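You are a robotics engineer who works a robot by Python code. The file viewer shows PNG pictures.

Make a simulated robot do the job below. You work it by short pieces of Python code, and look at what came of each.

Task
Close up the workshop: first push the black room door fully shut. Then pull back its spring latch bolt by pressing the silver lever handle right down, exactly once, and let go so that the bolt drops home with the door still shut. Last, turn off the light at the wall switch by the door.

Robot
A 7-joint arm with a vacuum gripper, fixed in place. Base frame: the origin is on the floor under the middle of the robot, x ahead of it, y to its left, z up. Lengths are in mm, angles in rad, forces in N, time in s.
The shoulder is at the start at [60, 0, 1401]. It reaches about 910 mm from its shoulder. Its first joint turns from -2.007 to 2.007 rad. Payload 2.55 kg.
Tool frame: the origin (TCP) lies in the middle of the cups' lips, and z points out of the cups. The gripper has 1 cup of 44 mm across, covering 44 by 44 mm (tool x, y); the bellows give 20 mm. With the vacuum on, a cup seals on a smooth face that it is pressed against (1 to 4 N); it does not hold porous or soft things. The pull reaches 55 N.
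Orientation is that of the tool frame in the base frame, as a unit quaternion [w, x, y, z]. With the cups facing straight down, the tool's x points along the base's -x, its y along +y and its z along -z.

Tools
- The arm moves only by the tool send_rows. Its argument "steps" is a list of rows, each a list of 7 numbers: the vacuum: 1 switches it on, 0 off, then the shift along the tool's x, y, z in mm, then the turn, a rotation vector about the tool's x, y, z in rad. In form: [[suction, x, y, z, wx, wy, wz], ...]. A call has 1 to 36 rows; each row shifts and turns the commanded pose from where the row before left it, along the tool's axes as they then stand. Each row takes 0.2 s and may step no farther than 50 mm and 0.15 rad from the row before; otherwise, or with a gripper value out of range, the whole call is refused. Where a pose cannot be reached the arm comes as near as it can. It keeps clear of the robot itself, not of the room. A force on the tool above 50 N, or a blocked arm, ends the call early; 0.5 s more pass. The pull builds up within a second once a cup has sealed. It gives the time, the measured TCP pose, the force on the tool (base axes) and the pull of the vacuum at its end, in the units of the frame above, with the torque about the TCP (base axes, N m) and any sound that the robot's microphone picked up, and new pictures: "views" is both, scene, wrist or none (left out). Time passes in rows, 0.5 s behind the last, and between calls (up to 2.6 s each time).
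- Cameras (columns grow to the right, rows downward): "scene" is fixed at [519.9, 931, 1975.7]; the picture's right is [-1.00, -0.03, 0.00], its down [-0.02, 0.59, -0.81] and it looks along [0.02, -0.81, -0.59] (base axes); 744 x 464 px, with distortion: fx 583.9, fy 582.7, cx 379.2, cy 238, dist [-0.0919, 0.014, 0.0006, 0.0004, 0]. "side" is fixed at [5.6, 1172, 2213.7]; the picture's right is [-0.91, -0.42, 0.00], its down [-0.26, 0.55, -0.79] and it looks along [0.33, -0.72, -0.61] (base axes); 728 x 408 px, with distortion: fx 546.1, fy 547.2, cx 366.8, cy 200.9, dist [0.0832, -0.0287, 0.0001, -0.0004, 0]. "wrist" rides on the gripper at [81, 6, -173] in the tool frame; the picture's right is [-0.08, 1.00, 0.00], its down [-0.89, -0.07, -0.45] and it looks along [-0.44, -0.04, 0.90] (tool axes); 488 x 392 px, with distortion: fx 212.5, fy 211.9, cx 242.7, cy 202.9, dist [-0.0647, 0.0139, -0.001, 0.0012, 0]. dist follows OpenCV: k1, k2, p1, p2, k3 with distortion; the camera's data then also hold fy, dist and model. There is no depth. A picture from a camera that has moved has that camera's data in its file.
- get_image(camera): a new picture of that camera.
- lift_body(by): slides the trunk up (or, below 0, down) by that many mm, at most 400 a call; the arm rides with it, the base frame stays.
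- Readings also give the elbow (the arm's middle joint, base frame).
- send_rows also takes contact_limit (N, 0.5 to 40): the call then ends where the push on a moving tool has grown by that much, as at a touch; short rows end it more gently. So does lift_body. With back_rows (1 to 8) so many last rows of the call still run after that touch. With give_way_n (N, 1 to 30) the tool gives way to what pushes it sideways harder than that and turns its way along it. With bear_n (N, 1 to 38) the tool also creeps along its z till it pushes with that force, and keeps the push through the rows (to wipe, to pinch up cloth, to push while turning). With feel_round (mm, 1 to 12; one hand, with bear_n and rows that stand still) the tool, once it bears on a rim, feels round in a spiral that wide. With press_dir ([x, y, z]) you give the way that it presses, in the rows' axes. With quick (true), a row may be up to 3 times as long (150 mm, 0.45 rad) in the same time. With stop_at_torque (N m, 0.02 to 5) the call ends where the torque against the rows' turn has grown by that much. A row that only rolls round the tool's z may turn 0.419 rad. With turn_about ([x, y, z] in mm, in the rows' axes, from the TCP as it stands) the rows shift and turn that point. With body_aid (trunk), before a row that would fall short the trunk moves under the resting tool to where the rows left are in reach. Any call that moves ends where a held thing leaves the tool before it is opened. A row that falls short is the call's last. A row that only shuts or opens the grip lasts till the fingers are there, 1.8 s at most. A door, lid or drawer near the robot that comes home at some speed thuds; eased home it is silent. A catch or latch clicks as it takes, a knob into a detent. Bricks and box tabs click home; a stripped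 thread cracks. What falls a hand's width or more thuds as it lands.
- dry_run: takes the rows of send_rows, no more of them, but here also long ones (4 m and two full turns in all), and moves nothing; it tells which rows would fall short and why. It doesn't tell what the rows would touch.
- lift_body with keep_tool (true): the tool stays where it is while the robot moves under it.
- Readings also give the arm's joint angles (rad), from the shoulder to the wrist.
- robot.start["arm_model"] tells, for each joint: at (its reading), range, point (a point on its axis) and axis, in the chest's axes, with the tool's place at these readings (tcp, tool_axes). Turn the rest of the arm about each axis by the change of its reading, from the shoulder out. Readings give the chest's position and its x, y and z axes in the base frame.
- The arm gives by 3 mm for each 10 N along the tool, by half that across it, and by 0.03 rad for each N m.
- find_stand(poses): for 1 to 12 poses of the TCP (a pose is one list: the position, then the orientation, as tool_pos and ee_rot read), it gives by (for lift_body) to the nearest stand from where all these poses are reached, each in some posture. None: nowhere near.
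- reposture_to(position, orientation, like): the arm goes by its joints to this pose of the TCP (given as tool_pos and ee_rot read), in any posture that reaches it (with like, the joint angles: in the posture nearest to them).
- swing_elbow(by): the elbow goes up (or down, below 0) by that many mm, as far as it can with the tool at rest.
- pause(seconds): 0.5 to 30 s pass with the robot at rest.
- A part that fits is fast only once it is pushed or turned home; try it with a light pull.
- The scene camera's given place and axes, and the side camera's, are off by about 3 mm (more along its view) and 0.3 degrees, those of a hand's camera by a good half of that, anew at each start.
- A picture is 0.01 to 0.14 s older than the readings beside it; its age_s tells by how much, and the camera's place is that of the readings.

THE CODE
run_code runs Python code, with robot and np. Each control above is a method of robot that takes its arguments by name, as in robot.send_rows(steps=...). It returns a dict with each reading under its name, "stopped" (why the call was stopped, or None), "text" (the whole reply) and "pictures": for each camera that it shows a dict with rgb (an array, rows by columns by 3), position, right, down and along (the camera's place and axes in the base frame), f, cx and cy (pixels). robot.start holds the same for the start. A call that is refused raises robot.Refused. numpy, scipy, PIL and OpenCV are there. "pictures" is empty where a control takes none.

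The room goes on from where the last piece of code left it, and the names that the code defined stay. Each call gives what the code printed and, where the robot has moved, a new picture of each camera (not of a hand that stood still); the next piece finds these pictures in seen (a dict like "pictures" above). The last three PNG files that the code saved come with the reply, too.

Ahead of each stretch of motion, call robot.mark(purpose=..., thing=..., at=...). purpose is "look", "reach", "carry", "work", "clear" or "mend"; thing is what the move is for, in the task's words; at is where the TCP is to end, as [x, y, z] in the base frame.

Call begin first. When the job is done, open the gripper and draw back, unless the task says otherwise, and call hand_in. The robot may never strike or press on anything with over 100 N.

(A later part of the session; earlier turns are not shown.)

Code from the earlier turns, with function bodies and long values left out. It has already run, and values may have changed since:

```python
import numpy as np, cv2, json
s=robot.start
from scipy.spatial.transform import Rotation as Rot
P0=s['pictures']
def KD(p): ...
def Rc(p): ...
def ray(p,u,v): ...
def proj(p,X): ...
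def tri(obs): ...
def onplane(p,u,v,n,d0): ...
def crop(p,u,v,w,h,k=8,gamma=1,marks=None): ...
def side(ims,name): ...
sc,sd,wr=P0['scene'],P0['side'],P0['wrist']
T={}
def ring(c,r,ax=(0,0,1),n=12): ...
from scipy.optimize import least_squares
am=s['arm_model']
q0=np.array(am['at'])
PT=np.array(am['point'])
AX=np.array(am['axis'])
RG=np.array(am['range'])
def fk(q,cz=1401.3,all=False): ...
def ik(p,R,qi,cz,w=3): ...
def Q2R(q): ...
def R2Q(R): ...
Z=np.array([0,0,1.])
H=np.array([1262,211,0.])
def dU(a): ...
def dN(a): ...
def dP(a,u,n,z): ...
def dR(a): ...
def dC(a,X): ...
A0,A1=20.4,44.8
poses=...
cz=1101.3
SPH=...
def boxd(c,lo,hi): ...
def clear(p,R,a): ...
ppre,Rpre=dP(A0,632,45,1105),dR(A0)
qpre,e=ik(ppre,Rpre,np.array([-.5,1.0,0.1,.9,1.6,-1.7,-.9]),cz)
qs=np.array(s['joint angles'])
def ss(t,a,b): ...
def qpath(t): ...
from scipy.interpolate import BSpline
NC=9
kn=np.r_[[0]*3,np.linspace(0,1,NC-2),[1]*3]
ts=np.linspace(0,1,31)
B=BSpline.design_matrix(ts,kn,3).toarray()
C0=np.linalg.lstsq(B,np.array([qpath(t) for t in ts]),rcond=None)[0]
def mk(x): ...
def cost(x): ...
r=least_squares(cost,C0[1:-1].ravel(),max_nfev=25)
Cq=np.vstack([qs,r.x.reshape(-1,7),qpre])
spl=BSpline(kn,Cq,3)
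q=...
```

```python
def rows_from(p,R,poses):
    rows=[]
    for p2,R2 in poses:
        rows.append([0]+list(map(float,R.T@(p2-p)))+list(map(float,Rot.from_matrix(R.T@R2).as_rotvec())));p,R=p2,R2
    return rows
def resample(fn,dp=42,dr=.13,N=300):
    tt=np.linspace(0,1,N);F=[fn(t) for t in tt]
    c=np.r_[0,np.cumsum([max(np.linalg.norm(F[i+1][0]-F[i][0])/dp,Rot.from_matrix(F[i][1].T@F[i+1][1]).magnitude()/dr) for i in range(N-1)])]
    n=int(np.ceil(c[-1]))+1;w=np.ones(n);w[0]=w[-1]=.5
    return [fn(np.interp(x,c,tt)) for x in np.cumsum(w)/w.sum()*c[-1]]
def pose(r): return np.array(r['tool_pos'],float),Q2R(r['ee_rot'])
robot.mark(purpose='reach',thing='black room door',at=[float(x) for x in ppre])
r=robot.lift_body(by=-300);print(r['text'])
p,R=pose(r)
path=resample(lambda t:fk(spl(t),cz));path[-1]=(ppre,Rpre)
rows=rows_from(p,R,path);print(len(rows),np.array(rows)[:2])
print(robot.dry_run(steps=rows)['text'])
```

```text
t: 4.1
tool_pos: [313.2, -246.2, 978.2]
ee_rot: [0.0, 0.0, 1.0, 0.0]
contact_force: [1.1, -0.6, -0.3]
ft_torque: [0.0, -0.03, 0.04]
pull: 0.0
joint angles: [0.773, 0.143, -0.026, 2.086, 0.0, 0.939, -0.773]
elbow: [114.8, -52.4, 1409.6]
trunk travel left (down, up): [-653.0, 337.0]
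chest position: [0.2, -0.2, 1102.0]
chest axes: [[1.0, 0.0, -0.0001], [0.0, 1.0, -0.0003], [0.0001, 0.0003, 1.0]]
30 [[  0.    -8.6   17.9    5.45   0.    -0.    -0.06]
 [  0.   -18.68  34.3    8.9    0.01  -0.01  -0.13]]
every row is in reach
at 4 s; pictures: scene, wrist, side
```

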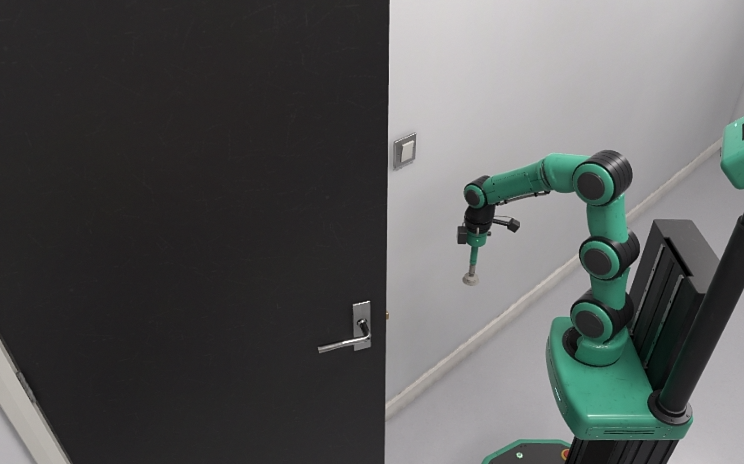

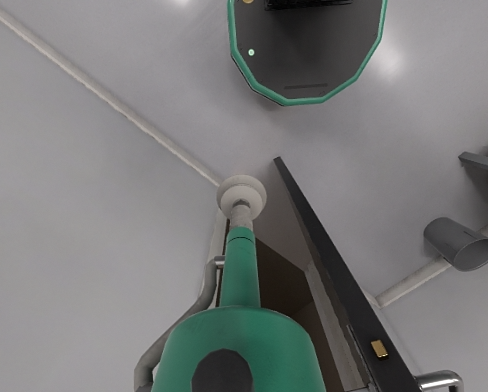

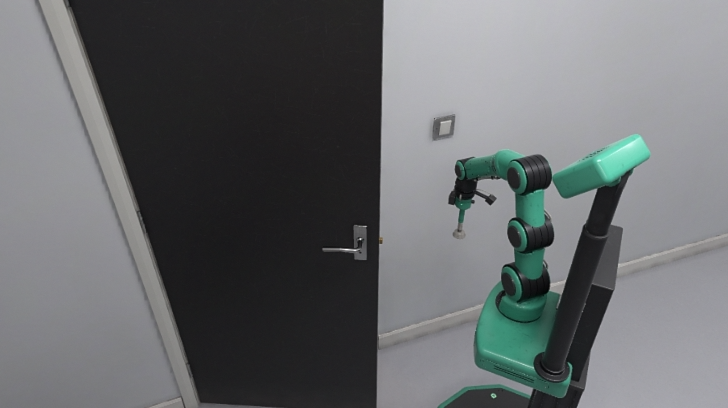

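```python
P1=dict(seen);r1=r
side([crop(P1['wrist'],400,350,130,84,8,.7)],'a.png')
r=robot.send_rows(steps=rows);print(r['text']);cmd=(ppre.copy(),Rpre.copy());print(cmd)
```

```text
t: 11.1
tool_pos: [653.4, 34.0, 1103.4]
ee_rot: [0.582, 0.404, 0.581, -0.401]
contact_force: [0.8, 0.5, -0.4]
ft_torque: [0.02, -0.03, 0.02]
pull: 0.0
joint angles: [-0.524, 0.97, 0.079, 1.063, 1.658, -1.71, -1.018]
elbow: [303.8, 144.2, 1236.8]
joints allow a turn about the tool's z of: [4.014, -1.92]
trunk travel left (down, up): [-653.0, 337.0]
chest position: [1.5, 3.2, 1100.9]
chest axes: [[1.0, 0.0, -0.0014], [0.0, 1.0, -0.0021], [0.0014, 0.0021, 1.0]]
(array([ 653.95,   32.88, 1105.  ]), array([[-0.  ,  0.94,  0.35],
       [-0.  ,  0.35, -0.94],
       [-1.  , -0.  , -0.  ]]))
at 11 s; pictures: scene, wrist, side, a.png
```

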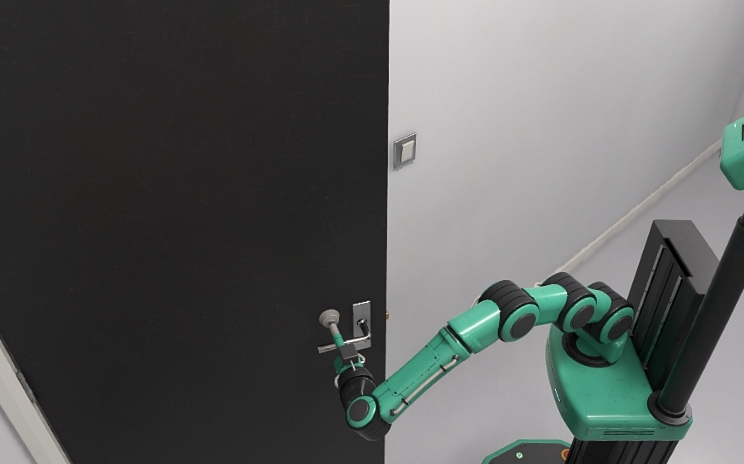

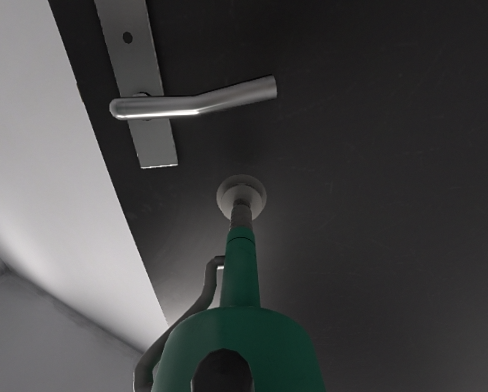

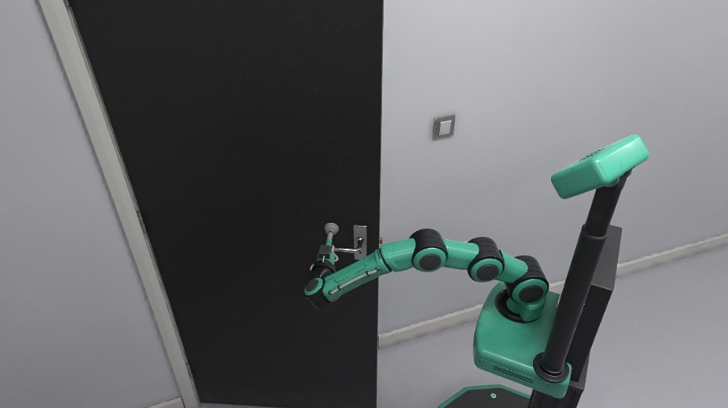

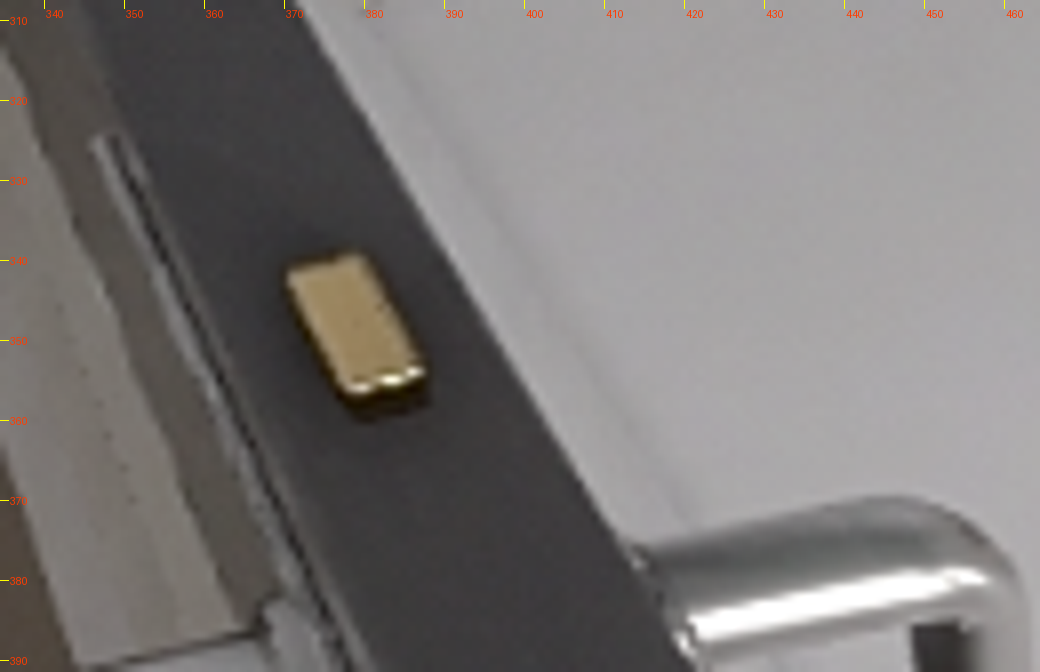

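```python
P2=dict(seen);r2=r
side([crop(P2['wrist'],185,90,220,180,6,.6)],'a.png')
tp2,R2=pose(r2)
pts=ring(tp2,22,R2[:,2])
side([crop(P2['scene'],330,320,40,40,12,.7,proj(sc,pts)),crop(P2['side'],331,230,40,40,12,.7,proj(sd,pts))],'b.png')
```

```text
at 11 s; pictures: a.png, b.png
```

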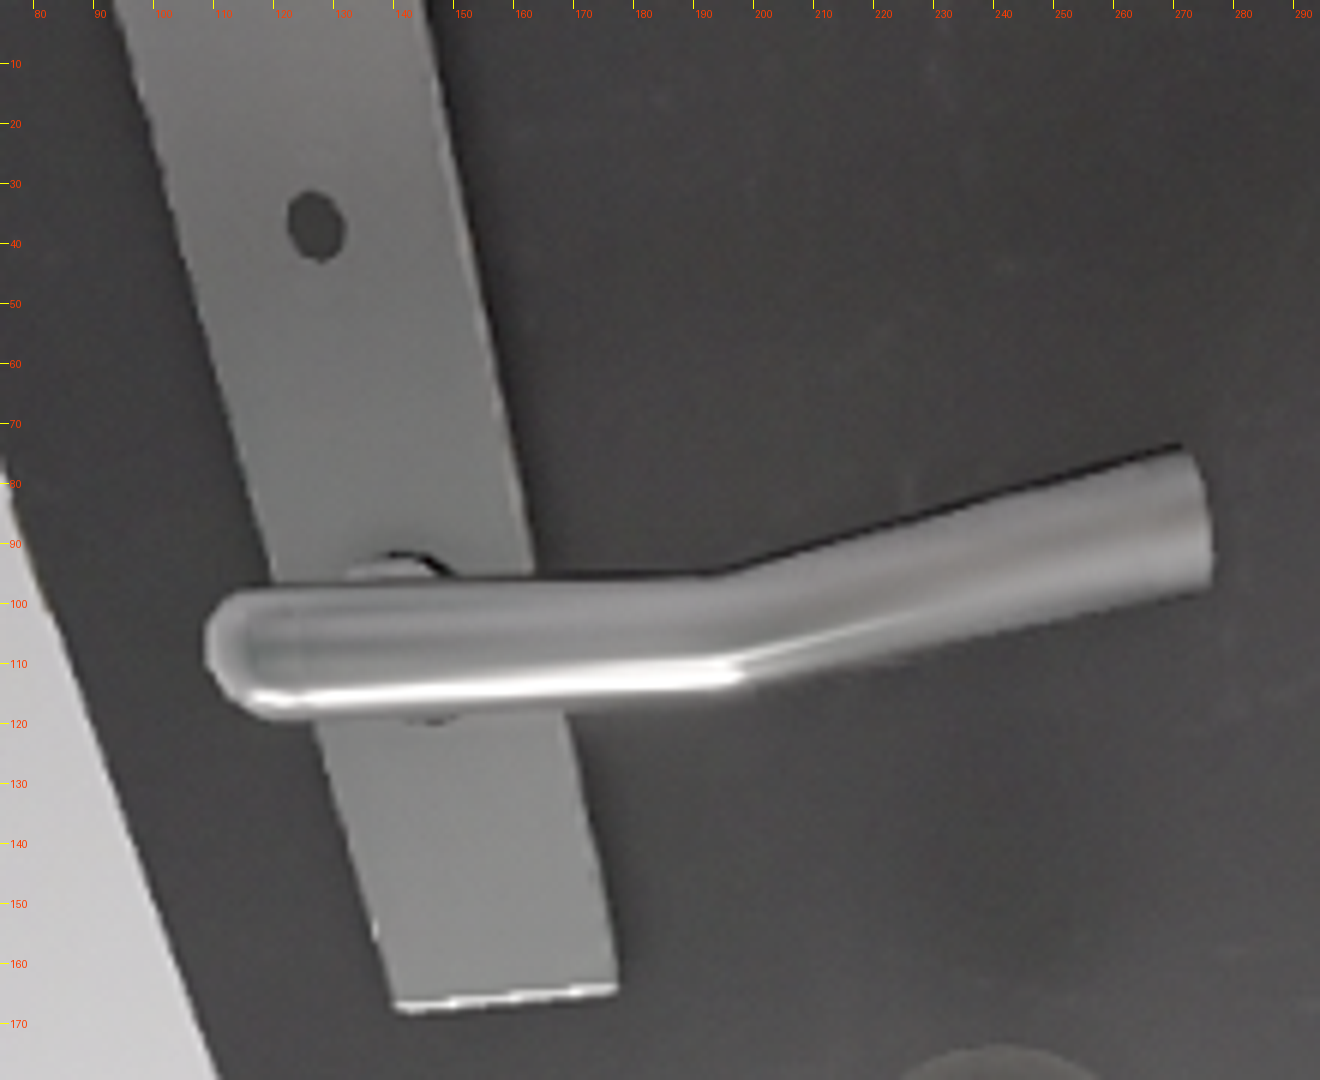

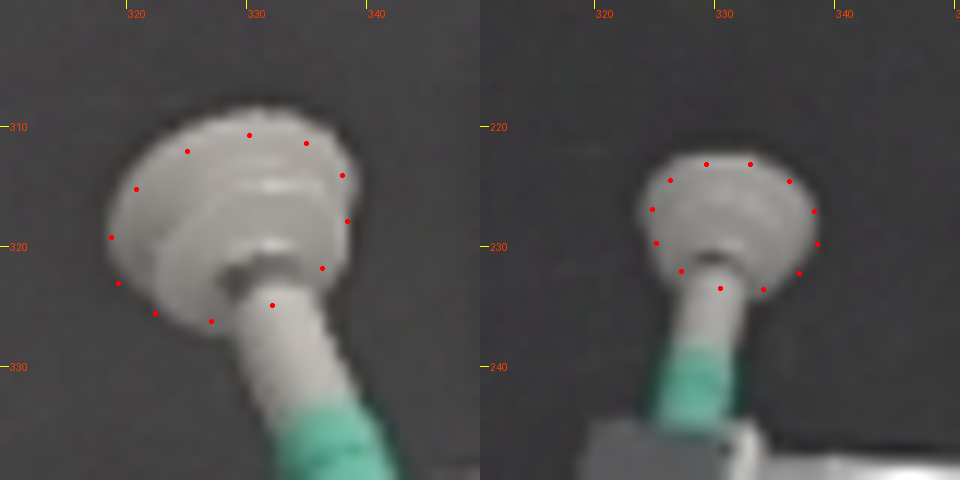

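```python
def fix(p,name):
    d={'scene':(.2,-1.7),'side':(-.8,-.7),'wrist':(-.3,-.7)}[name];p=dict(p);p['cx']+=d[0];p['cy']+=d[1];return p
sc,sd,wr=[fix(P0[k],k) for k in('scene','side','wrist')];w1=fix(P1['wrist'],'wrist');w2=fix(P2['wrist'],'wrist')
O=dict(
 plTL=[(sc,352.3,304.3),(sd,353.3,224.8),(w2,177.3,164.5)],plTR=[(sc,369.8,300.8),(sd,366.5,225.8),(w2,140.3,168)],
 plBL=[(sc,353.6,350.5),(sd,353.8,259.2)],plBR=[(sc,370.3,346.2),(sd,366.3,259.6)],
 key=[(sd,359.7,252),(w2,127.2,37.2)],
 tip=[(sc,318,349.5),(sd,322,249.3),(wr,356.8,272),(w2,274.5,85.5)],
 kink=[(sc,342.5,342.8),(sd,340,249.4),(w2,196.5,105)],
 bend=[(sc,367,337),(sd,359,249.5),(wr,352.5,241.5),(w2,119,108),(w1,451,379)],
 Root=[(sc,361.3,322),(sd,359.7,239.3),(w2,143.5,106)],
 bolt=[(sc,387,315),(sd,380.5,240),(wr,313,225),(w1,379,348)],
 rTL=[(sc,402.3,145.3),(sd,440.2,122.5),(wr,76,294.7)],
 rTR=[(sc,413.4,141),(sd,451,120.7),(wr,50.5,282)],
 rBL=[(sc,400.6,161.8),(sd,438.5,134.8),(wr,93.8,273.3)],
 rBR=[(sc,411.5,157),(sd,449,133),(wr,72,261.5)],
 sTL=[(sc,395,142),(sd,434.5,118.5),(wr,79,311.7)],
 sTR=[(sc,415.6,133),(sd,454.5,114.5),(wr,27.5,288)],
 sBL=[(sc,395,167),(sd,433,138.5),(wr,107,275)],
 sBR=[(sc,414.3,158.5),(sd,452.5,134.5),(wr,66,253)],
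 h1=[(sc,17.5,372),(sd,138,211)],h2=[(sc,33.5,401.5),(sd,145,233)])
for k,o in O.items():
    T[k],e=tri(o);print(k,T[k],dC(A0 if k[0] not in 'rs' else A1,T[k]),np.array(e).ravel())
for u,v in [(199.5,402),(300,406.5)]: X=onplane(sd,u,v,[0,0,1],8);print('door bottom side',X,dC(A0,X))
for u,v in [(380,349),(480,320),(640,272),(727,248)]: X=onplane(sd,u,v,[0,0,1],0);print('skirt',X,dC(A1,X))
```

```text
plTL [ 607.68  -32.21 1080.21] [ 698.06    0.13 1080.21] [ 0.3 -0.1  0.2  0.2  1.3  0.1]
plTR [ 568.6   -45.93 1079.69] [ 739.47    0.89 1079.69] [ 0.5 -0.2 -0.2  0.1  0.5 -0.2]
plBL [609.78 -34.26 926.62] [696.81  -2.54 926.62] [ 0. -0. -0.  0.]
plBR [570.15 -49.31 927.25] [739.2   -2.82 927.25] [ 0.  -0.2 -0.   0.1]
key [587.99 -36.51 965.89] [718.01   2.96 965.89] [0.1 0.1 0.6 0.4]
tip [ 682.64   46.57 1015.88] [ 600.34   47.84 1015.88] [-0.7 -0.3  0.2 -1.   0.4 -1.8  2.7 -0.5]
kink [ 625.93   33.29 1023.44] [ 658.12   55.15 1023.44] [ 0.7  0.2 -0.4 -0.4  0.2 -0.9]
bend [ 573.2     8.62 1021.57] [ 716.14   50.41 1021.57] [ 0.5 -1.  -1.2 -0.1 -1.6 -0.6  1.8  2.   2.9 -2.1]
Root [ 588.55  -37.66 1020.47] [ 717.89    1.68 1020.47] [ 0.5 -0.3 -0.   0.3  1.5  0.1]
bolt [532.61 -85.02 999.37] [786.83 -23.2  999.37] [-0.7 -0.4  0.5  0.4 -0.4  0.4  1.3 -0.3]
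rTL [ 498.32 -540.31 1216.7 ] [1071.29    5.01 1216.7 ] [-0.2  0.1  0.3  0.6 -1.   1.4]
rTR [ 466.77 -569.83 1216.54] [1114.48    6.29 1216.54] [-0.2 -0.2  0.3  0.6 -0.6  1. ]
rBL [ 501.66 -543.36 1162.89] [1071.06    0.49 1162.89] [-0.  -0.1  0.1  0.5 -0.5  0.8]
rBR [ 470.24 -572.86 1163.05] [1114.14    1.7  1163.05] [-0.1 -0.1  0.2  0.4 -0.2  0.6]
sTL [ 519.19 -532.68 1232.16] [1051.1    -4.29 1232.16] [-0.2 -0.4  0.2  0.6 -0.4  0.7]
sTR [ 461.22 -591.58 1232.31] [1133.73   -5.23 1232.31] [-0.4 -0.5  0.5  0.6  0.1  0.6]
sBL [ 517.2  -528.7  1152.47] [1049.71   -0.06 1152.47] [ 0.   0.3  0.1  0.2 -0.5  0.8]
sBR [ 461.29 -592.13 1148.2 ] [1134.07   -5.67 1148.2 ] [-0.1 -0.2  0.2  0.4 -0.1  0.5]
h1 [1266.36  208.36 1092.89] [  -3.17   -4.   1092.89] [-0.2  0.6  0.2 -0.3]
h2 [1273.36  203.31  992.44] [ -7.97 -11.16 992.44] [-0.2  0.7  0.3 -0.4]
door bottom side [1266.32  203.71    8.  ] [-1.51 -8.34  8.  ]
door bottom side [850.14  40.82   8.  ] [445.35 -15.94   8.  ]
skirt [ 653.49 -390.39    0.  ] [855.54   2.04   0.  ]
skirt [ 259.32 -773.62    0.  ] [1405.27    7.87    0.  ]
skirt [ -450.25 -1491.49     0.  ] [2414.59   -1.52    0.  ]
skirt [ -882.49 -1914.31     0.  ] [3019.23    3.02    0.  ]
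at 11 s; pictures: none, as the robot has not moved
```

```python
H=np.array([1266.,208,0.])
u0,n0,z0=dC(A0,cmd[0]);print(u0,n0,z0)
def go(path,**kw):
    global cmd
    r=robot.send_rows(steps=rows_from(*cmd,path),**kw);print(r['text']);print('stopped:',r['stopped'])
    cmd=path[-1] if not r['stopped'] else pose(r)
    return r
path=[(dP(A0,u0,n,z0),dR(A0)) for n in (38,24,13,6,0)]
a=A0
for st in [6,7,8]+[10]*18+[8,6,5]:
    a+=np.degrees(st/u0);path.append((dP(a,u0,0,z0),dR(a)))
print(a,len(path),robot.dry_run(steps=rows_from(*cmd,path))['text'])
robot.mark(purpose='work',thing='black room door',at=[float(x) for x in dP(A1,u0,-15,z0)])
r=go(path);acur=a
```

```text
634.7034118160021 49.20613415776296 1105.0
40.25978215685448 29 every row is in reach
t: 17.3
tool_pos: [781.4, -203.2, 1103.3]
ee_rot: [0.64, 0.297, 0.642, -0.3]
contact_force: [0.1, -0.9, 0.0]
ft_torque: [0.01, 0.04, 0.0]
pull: 0.0
joint angles: [-0.009, 0.833, 0.161, 1.21, 1.115, -1.03, -0.815]
elbow: [327.9, 1.3, 1265.2]
joints allow a turn about the tool's z of: [3.84, -2.094]
trunk travel left (down, up): [-653.0, 337.0]
chest position: [1.8, 0.9, 1101.4]
chest axes: [[1.0, 0.0, -0.0017], [0.0, 1.0, -0.0009], [0.0017, 0.0009, 1.0]]
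stopped: None
at 17 s; pictures: scene, wrist, side
```

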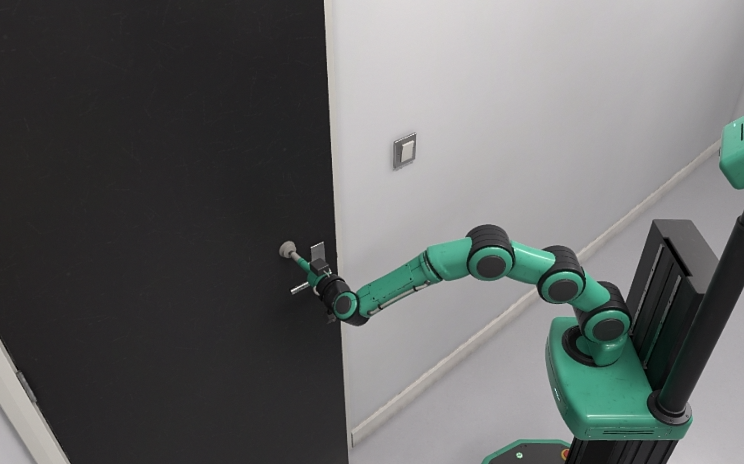

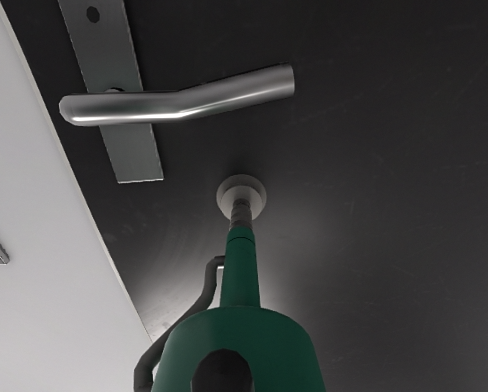

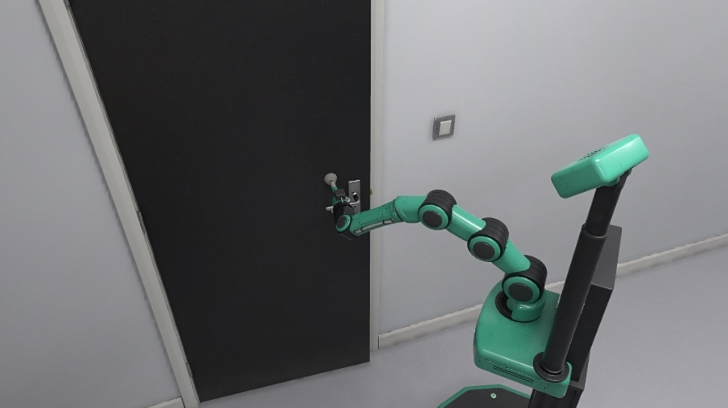

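```python
P3=dict(seen);r3=r
path=[];a=acur
while a<A1-1e-6:
    a=min(A1,a+np.degrees(4.2/u0));path.append((dP(a,u0,0,z0),dR(a)))
path+=[(dP(A1,u0,-n,z0),dR(A1)) for n in np.arange(3,43,3)]
r=go(path,contact_limit=22);print(dC(A1,r['tool_pos']))
```

```text
t: 22.0
tool_pos: [823.0, -245.7, 1103.1]
ee_rot: [0.655, 0.269, 0.652, -0.272]
contact_force: [-8.0, 7.8, 2.0]
ft_torque: [0.04, 0.03, -0.01]
pull: 0.0
joint angles: [0.096, 0.96, 0.11, 1.042, 1.009, -0.85, -0.812]
elbow: [340.3, -31.2, 1235.5]
joints allow a turn about the tool's z of: [4.189, -2.094]
trunk travel left (down, up): [-653.0, 337.0]
chest position: [0.1, 2.1, 1100.9]
chest axes: [[1.0, -0.0001, 0.0], [0.0001, 1.0, -0.0021], [0.0, 0.0021, 1.0]]
stopped in row 21: the force on the tool changed by as much as was asked; the commanded pose now lies on the row's line, as far along as the tool got
stopped: stopped in row 21: the force on the tool changed by as much as was asked; the commanded pose now lies on the row's line, as far along as the tool got
[ 634.03   -9.78 1103.1 ]
at 22 s; pictures: scene, wrist, side
```

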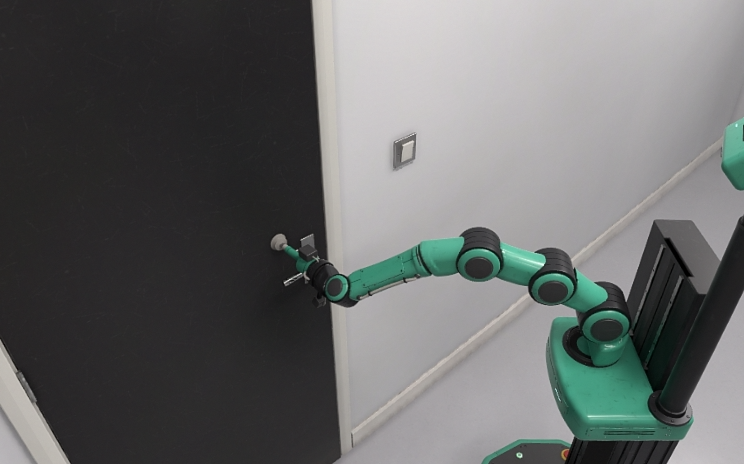

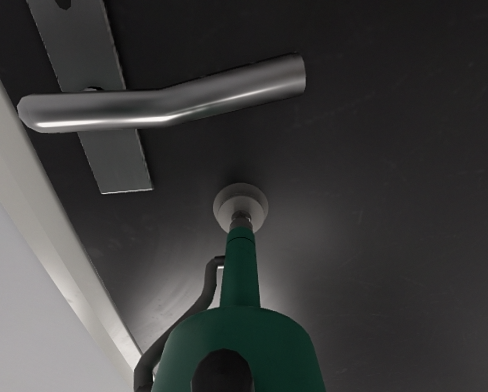

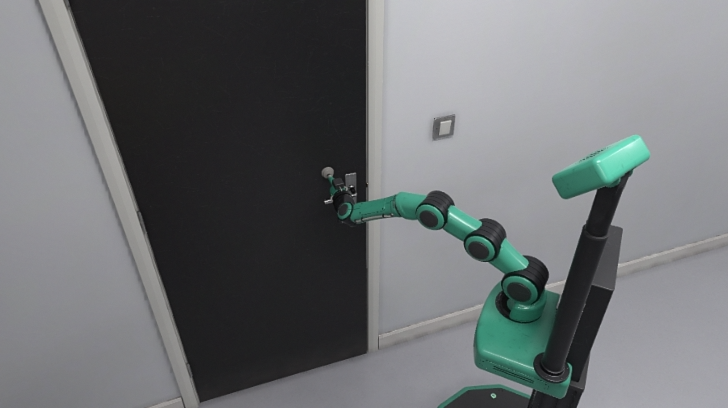

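```python
P4=dict(seen);r4=r
side([crop(P3['side'],365,190,50,60,10,.7),crop(P4['side'],365,190,50,60,10,.7),crop(P4['side'],368,345,50,60,10,.7)],'a.png')
side([crop(P4['scene'],320,245,60,70,10,.7),crop(P4['scene'],340,430,60,68,10,.7)],'b.png')
side([crop(P4['wrist'],160,196,320,392,3,.6)],'c.png')
```

```text
at 22 s; pictures: a.png, b.png, c.png
```

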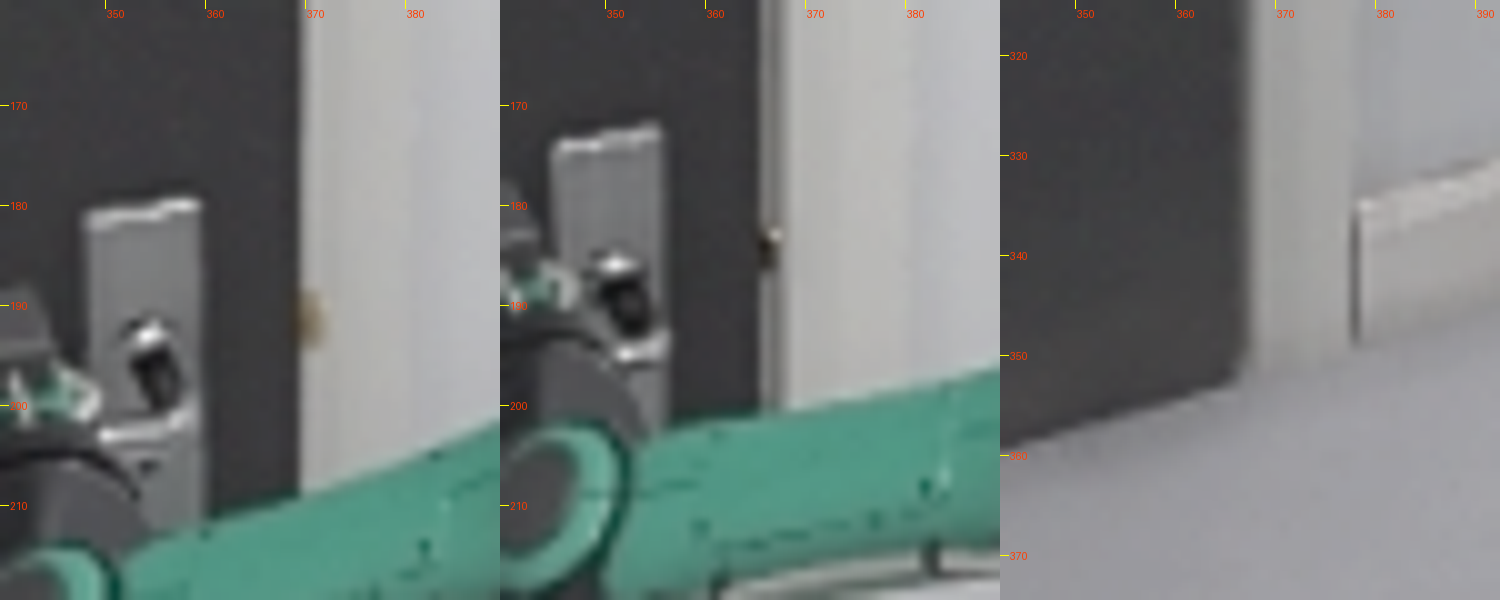

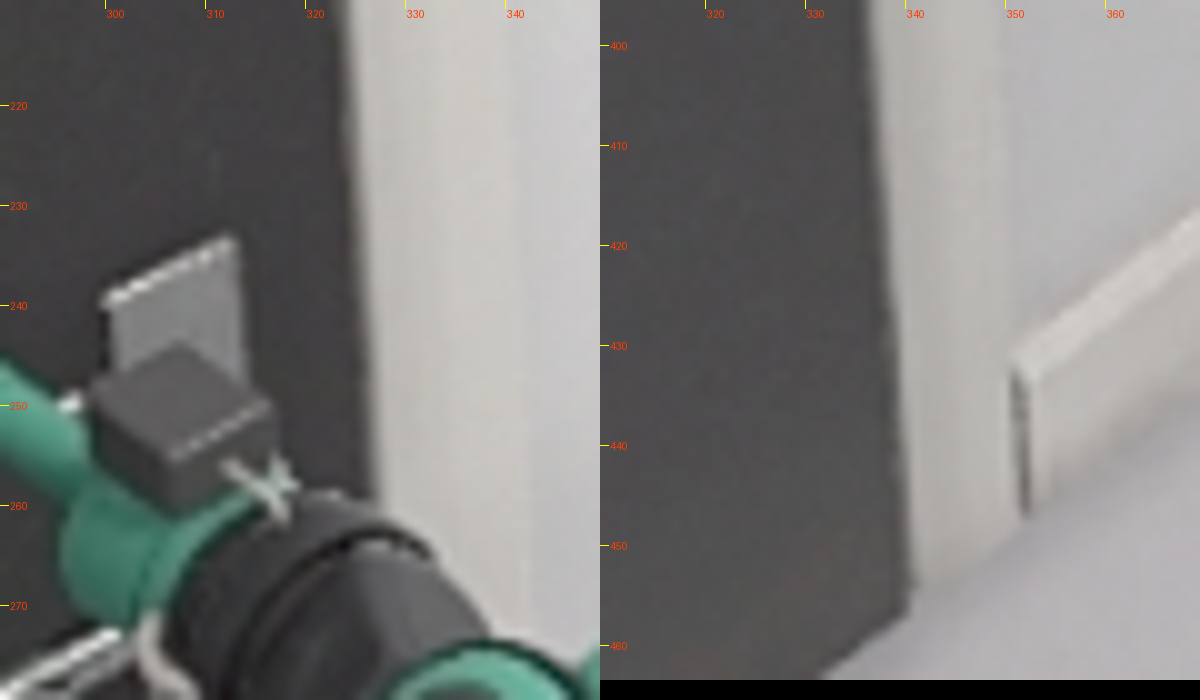

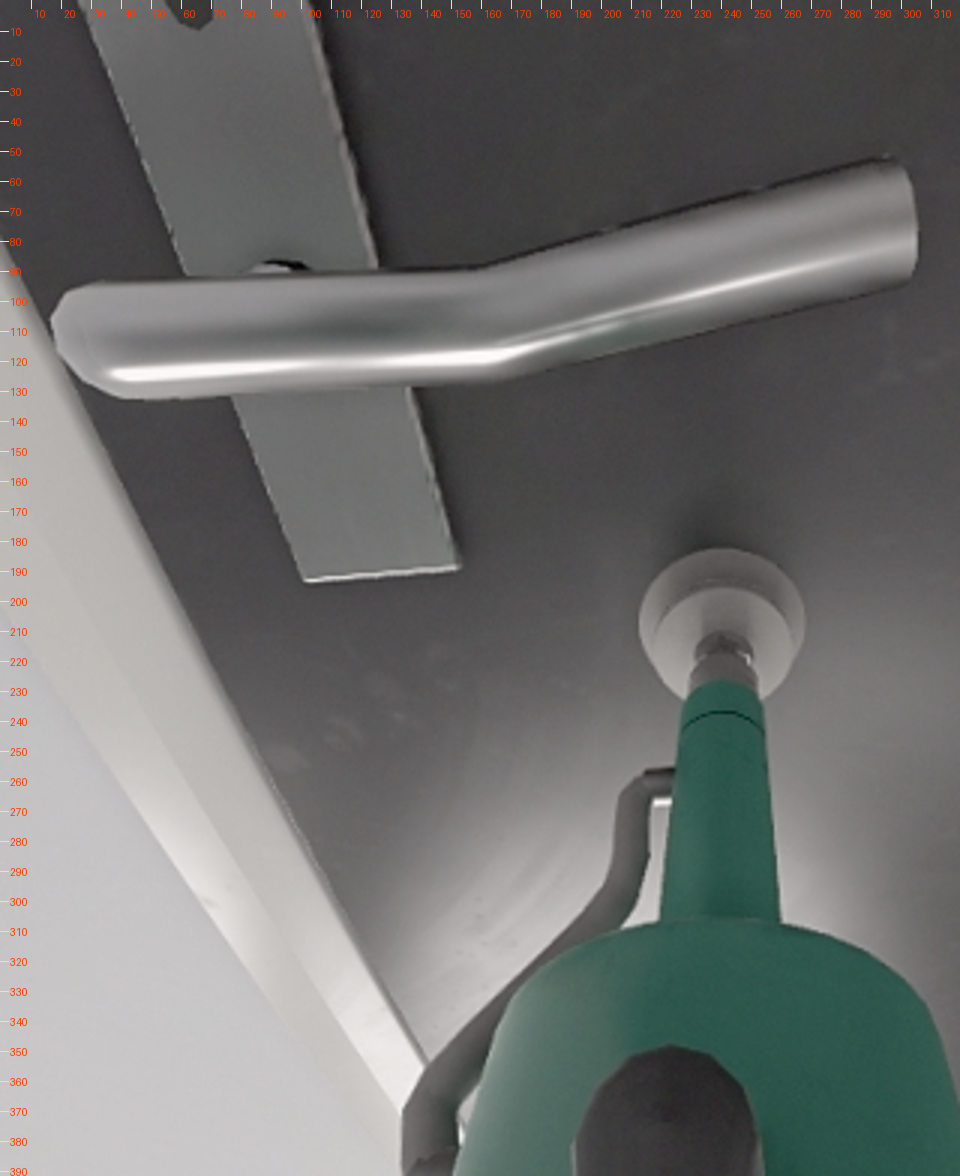

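```python
from scipy.ndimage import map_coordinates,gaussian_filter1d
def edge(p,a,b,w=3,n=40,sign=0):
    g=p['rgb'].astype(float).mean(2);a=np.array(a,float);b=np.array(b,float);d=(b-a)/np.linalg.norm(b-a);nn=np.array([-d[1],d[0]]);out=[]
    ss_=np.arange(-w,w+.01,.1)
    for t in np.linspace(0,1,n):
        c=a+(b-a)*t
        pr=np.mean([map_coordinates(g,[(c+k*d)[1]+ss_*nn[1],(c+k*d)[0]+ss_*nn[0]],order=1) for k in(-2,-1,0,1,2)],0)
        gr=gaussian_filter1d(pr,6,order=1);gr=np.abs(gr) if sign==0 else gr*sign
        out.append(c+nn*ss_[np.argmax(gr)])
    return np.array(out)
def floorline(p,E,z):
    X=np.array([dC(A1,onplane(p,u,v,Z,z)) for u,v in E]);k=np.polyfit(X[:,0],X[:,1],1)
    return 'ang %.2f n@0 %.1f n@780 %.1f res %.1f u %.0f..%.0f'%(np.degrees(k[0]),k[1],np.polyval(k,780),np.std(X[:,1]-np.polyval(k,X[:,0])),X[0,0],X[-1,0])
s4=fix(P4['side'],'side');c4=fix(P4['scene'],'scene')
E1=edge(s4,(205,400.5),(362,354),sign=1);print('door',floorline(s4,E1,8))
E2=edge(s4,(384,347.5),(480,320),sign=-1);print('skirt bottom',floorline(s4,E2,0))
E3=edge(s4,(384,332.3),(474,307),w=2,sign=1);E4=edge(s4,(630,263),(724,236),w=3,sign=1);print('skirt top',floorline(s4,np.r_[E3,E4],90))
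E5=edge(s4,(152,404.5),(178,397),w=2,sign=1);print(floorline(s4,np.r_[E5,E3],90),floorline(s4,np.r_[E5,E3,E4],90))
side([crop(s4,320,350,360,116,4,1,np.r_[E1,E2,E3,E5])],'a.png')
side([crop(s4,670,255,116,60,8,1,E4)],'b.png')
side([crop(P3['wrist'],160,110,320,220,4,.6)],'c.png')
```

```text
door ang 0.98 n@0 -2.5 n@780 10.9 res 0.3 u 26..762
skirt bottom ang 0.66 n@0 -15.7 n@780 -6.7 res 4.2 u 880..1410
skirt top ang -0.45 n@0 -1.8 n@780 -7.9 res 0.8 u 883..2985
ang -0.53 n@0 -0.2 n@780 -7.4 res 0.8 u -176..1372 ang -0.48 n@0 -0.4 n@780 -7.0 res 0.9 u -176..2985
at 22 s; pictures: a.png, b.png, c.png
```

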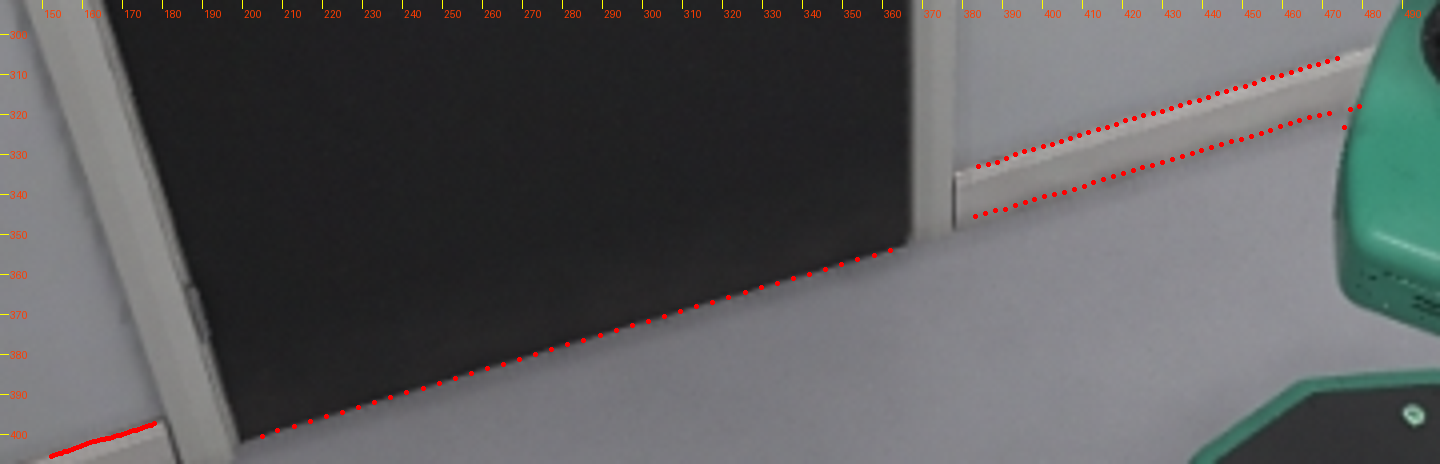

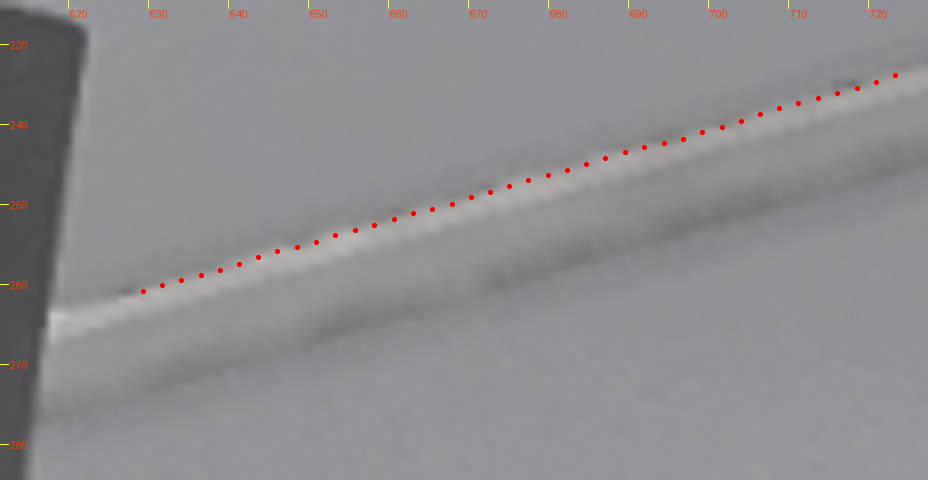

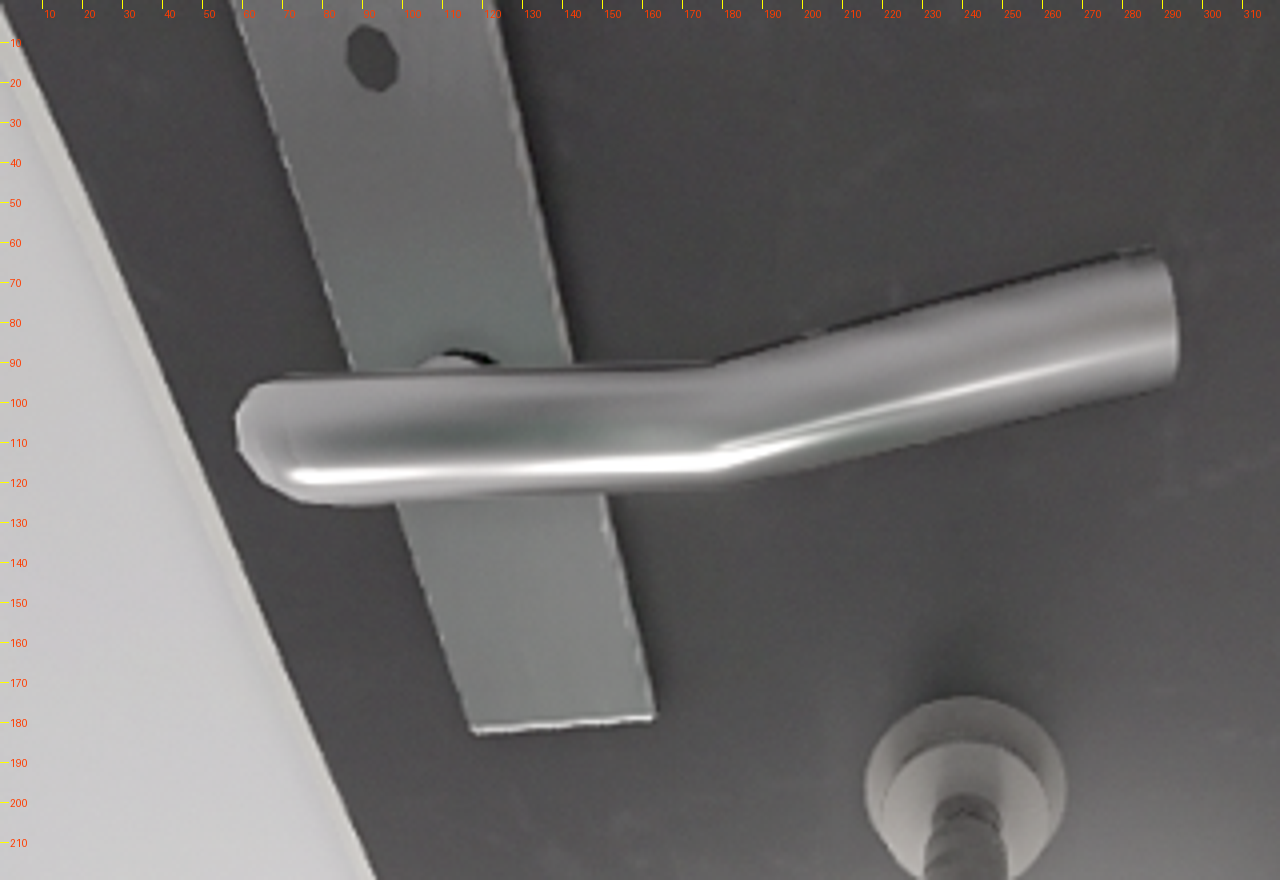

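```python
n1=dC(A1,r['tool_pos'])[1];cmd=(dP(A1,u0,n1,z0),dR(A1))
path=[(dP(A1,u0,n1-n,z0),dR(A1)) for n in np.arange(2,29,2)]
r=go(path,contact_limit=30);print(dC(A1,r['tool_pos']))
```

```text
t: 24.6
tool_pos: [827.7, -249.9, 1103.9]
ee_rot: [0.655, 0.267, 0.654, -0.268]
contact_force: [-9.0, 4.9, 3.1]
ft_torque: [0.09, 0.08, 0.07]
pull: 0.1
joint angles: [0.105, 0.976, 0.105, 1.021, 1.002, -0.829, -0.812]
elbow: [343.7, -31.8, 1231.3]
joints allow a turn about the tool's z of: [4.189, -2.094]
trunk travel left (down, up): [-653.0, 337.0]
chest position: [0.5, 1.4, 1100.8]
chest axes: [[1.0, -0.0008, 0.0004], [0.0008, 1.0, -0.0018], [-0.0004, 0.0018, 1.0]]
stopped in row 10: the force on the tool changed by as much as was asked; the commanded pose now lies on the row's line, as far along as the tool got
stopped: stopped in row 10: the force on the tool changed by as much as was asked; the commanded pose now lies on the row's line, as far along as the tool got
[ 633.66  -16.07 1103.9 ]
at 25 s; pictures: scene, wrist, side
```

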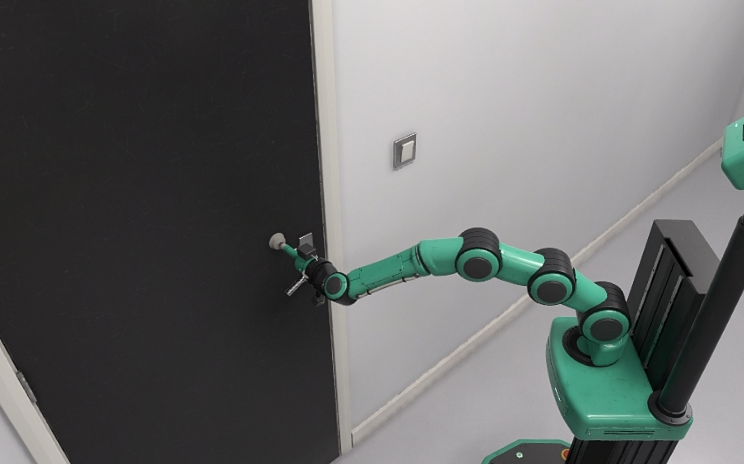

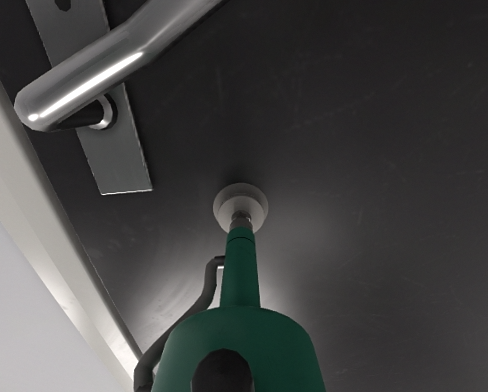

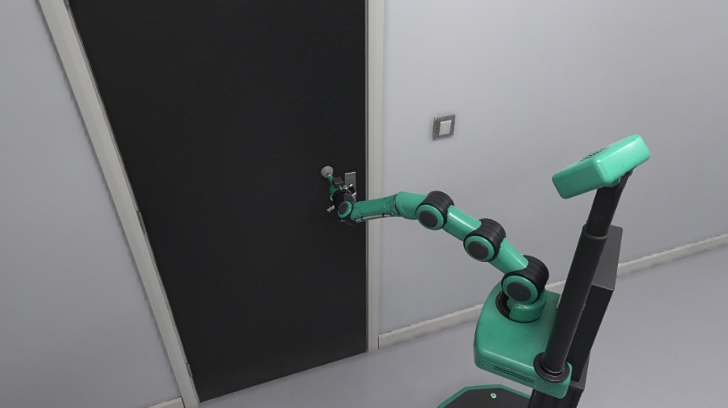

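```python
P5=dict(seen);r5=r
s5=fix(P5['side'],'side');print('door',floorline(s5,edge(s5,(205,400.5),(362,353),sign=1),8))
n1=dC(A1,r['tool_pos'])[1];cmd=(dP(A1,u0,n1,z0),dR(A1))
path=[(dP(A1,u0,n1-n,z0),dR(A1)) for n in np.arange(2,23,2)]
r=go(path,contact_limit=37);print(dC(A1,r['tool_pos']))
```

```text
door ang 0.39 n@0 -2.3 n@780 3.1 res 0.3 u 26..764
t: 27.1
tool_pos: [829.0, -249.5, 1103.2]
ee_rot: [0.657, 0.262, 0.656, -0.263]
contact_force: [-16.1, 8.5, 3.2]
ft_torque: [0.11, 0.1, 0.2]
pull: 0.0
joint angles: [0.11, 0.979, 0.108, 1.016, 0.986, -0.815, -0.801]
elbow: [342.9, -32.7, 1229.3]
joints allow a turn about the tool's z of: [4.189, -2.094]
trunk travel left (down, up): [-653.0, 337.0]
chest position: [-1.3, 2.6, 1101.2]
chest axes: [[1.0, -0.0006, 0.0018], [0.0006, 1.0, -0.0025], [-0.0018, 0.0025, 1.0]]
stopped in row 10: the force on the tool changed by as much as was asked; the commanded pose now lies on the row's line, as far along as the tool got
stopped: stopped in row 10: the force on the tool changed by as much as was asked; the commanded pose now lies on the row's line, as far along as the tool got
[ 632.45  -16.7  1103.2 ]
at 27 s; pictures: scene, wrist, side
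```

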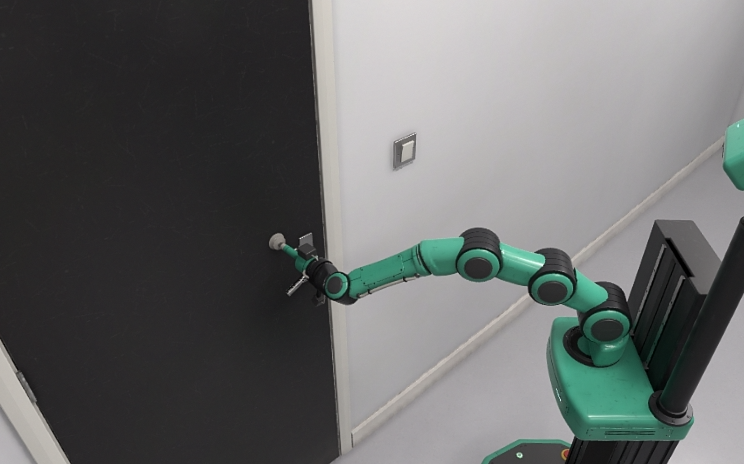

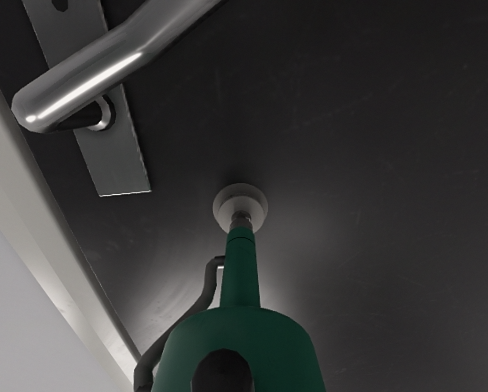

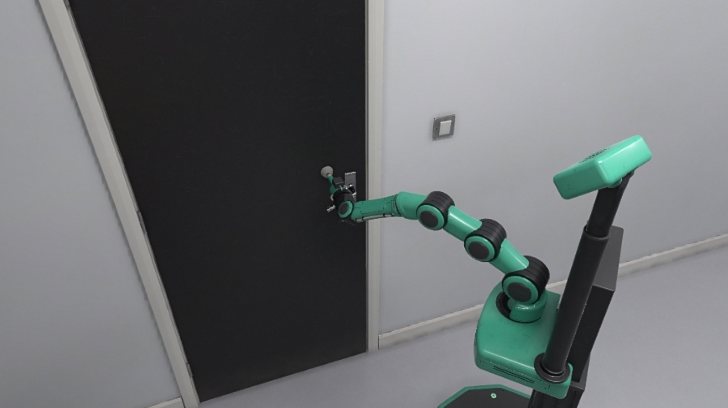

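```python
P6=dict(seen);r6=r
def avg(cam,n=8):
    L=[robot.get_image(camera=cam)['pictures'][cam] for _ in range(n)]
    p=fix(L[-1],cam);p['rgb']=np.mean([l['rgb'] for l in L],0);return p
s6,c6,w6=avg('side',4),avg('scene',4),avg('wrist',2)
print('door',floorline(s6,edge(s6,(205,400.5),(362,353),sign=1),8))
side([crop(P4['side'],362,190,40,60,12,.7),crop(s6,362,190,40,60,12,.7),crop(s6,368,345,40,60,12,.7)],'a.png')
side([crop(c6,315,265,70,90,9,.7),crop(c6,340,430,60,68,10,.7)],'b.png')
side([crop(w6,160,196,320,392,3,.6)],'c.png')
```

```text
door ang 0.38 n@0 -2.2 n@780 2.9 res 0.3 u 26..764
at 27 s; pictures: a.png, b.png, c.png
```

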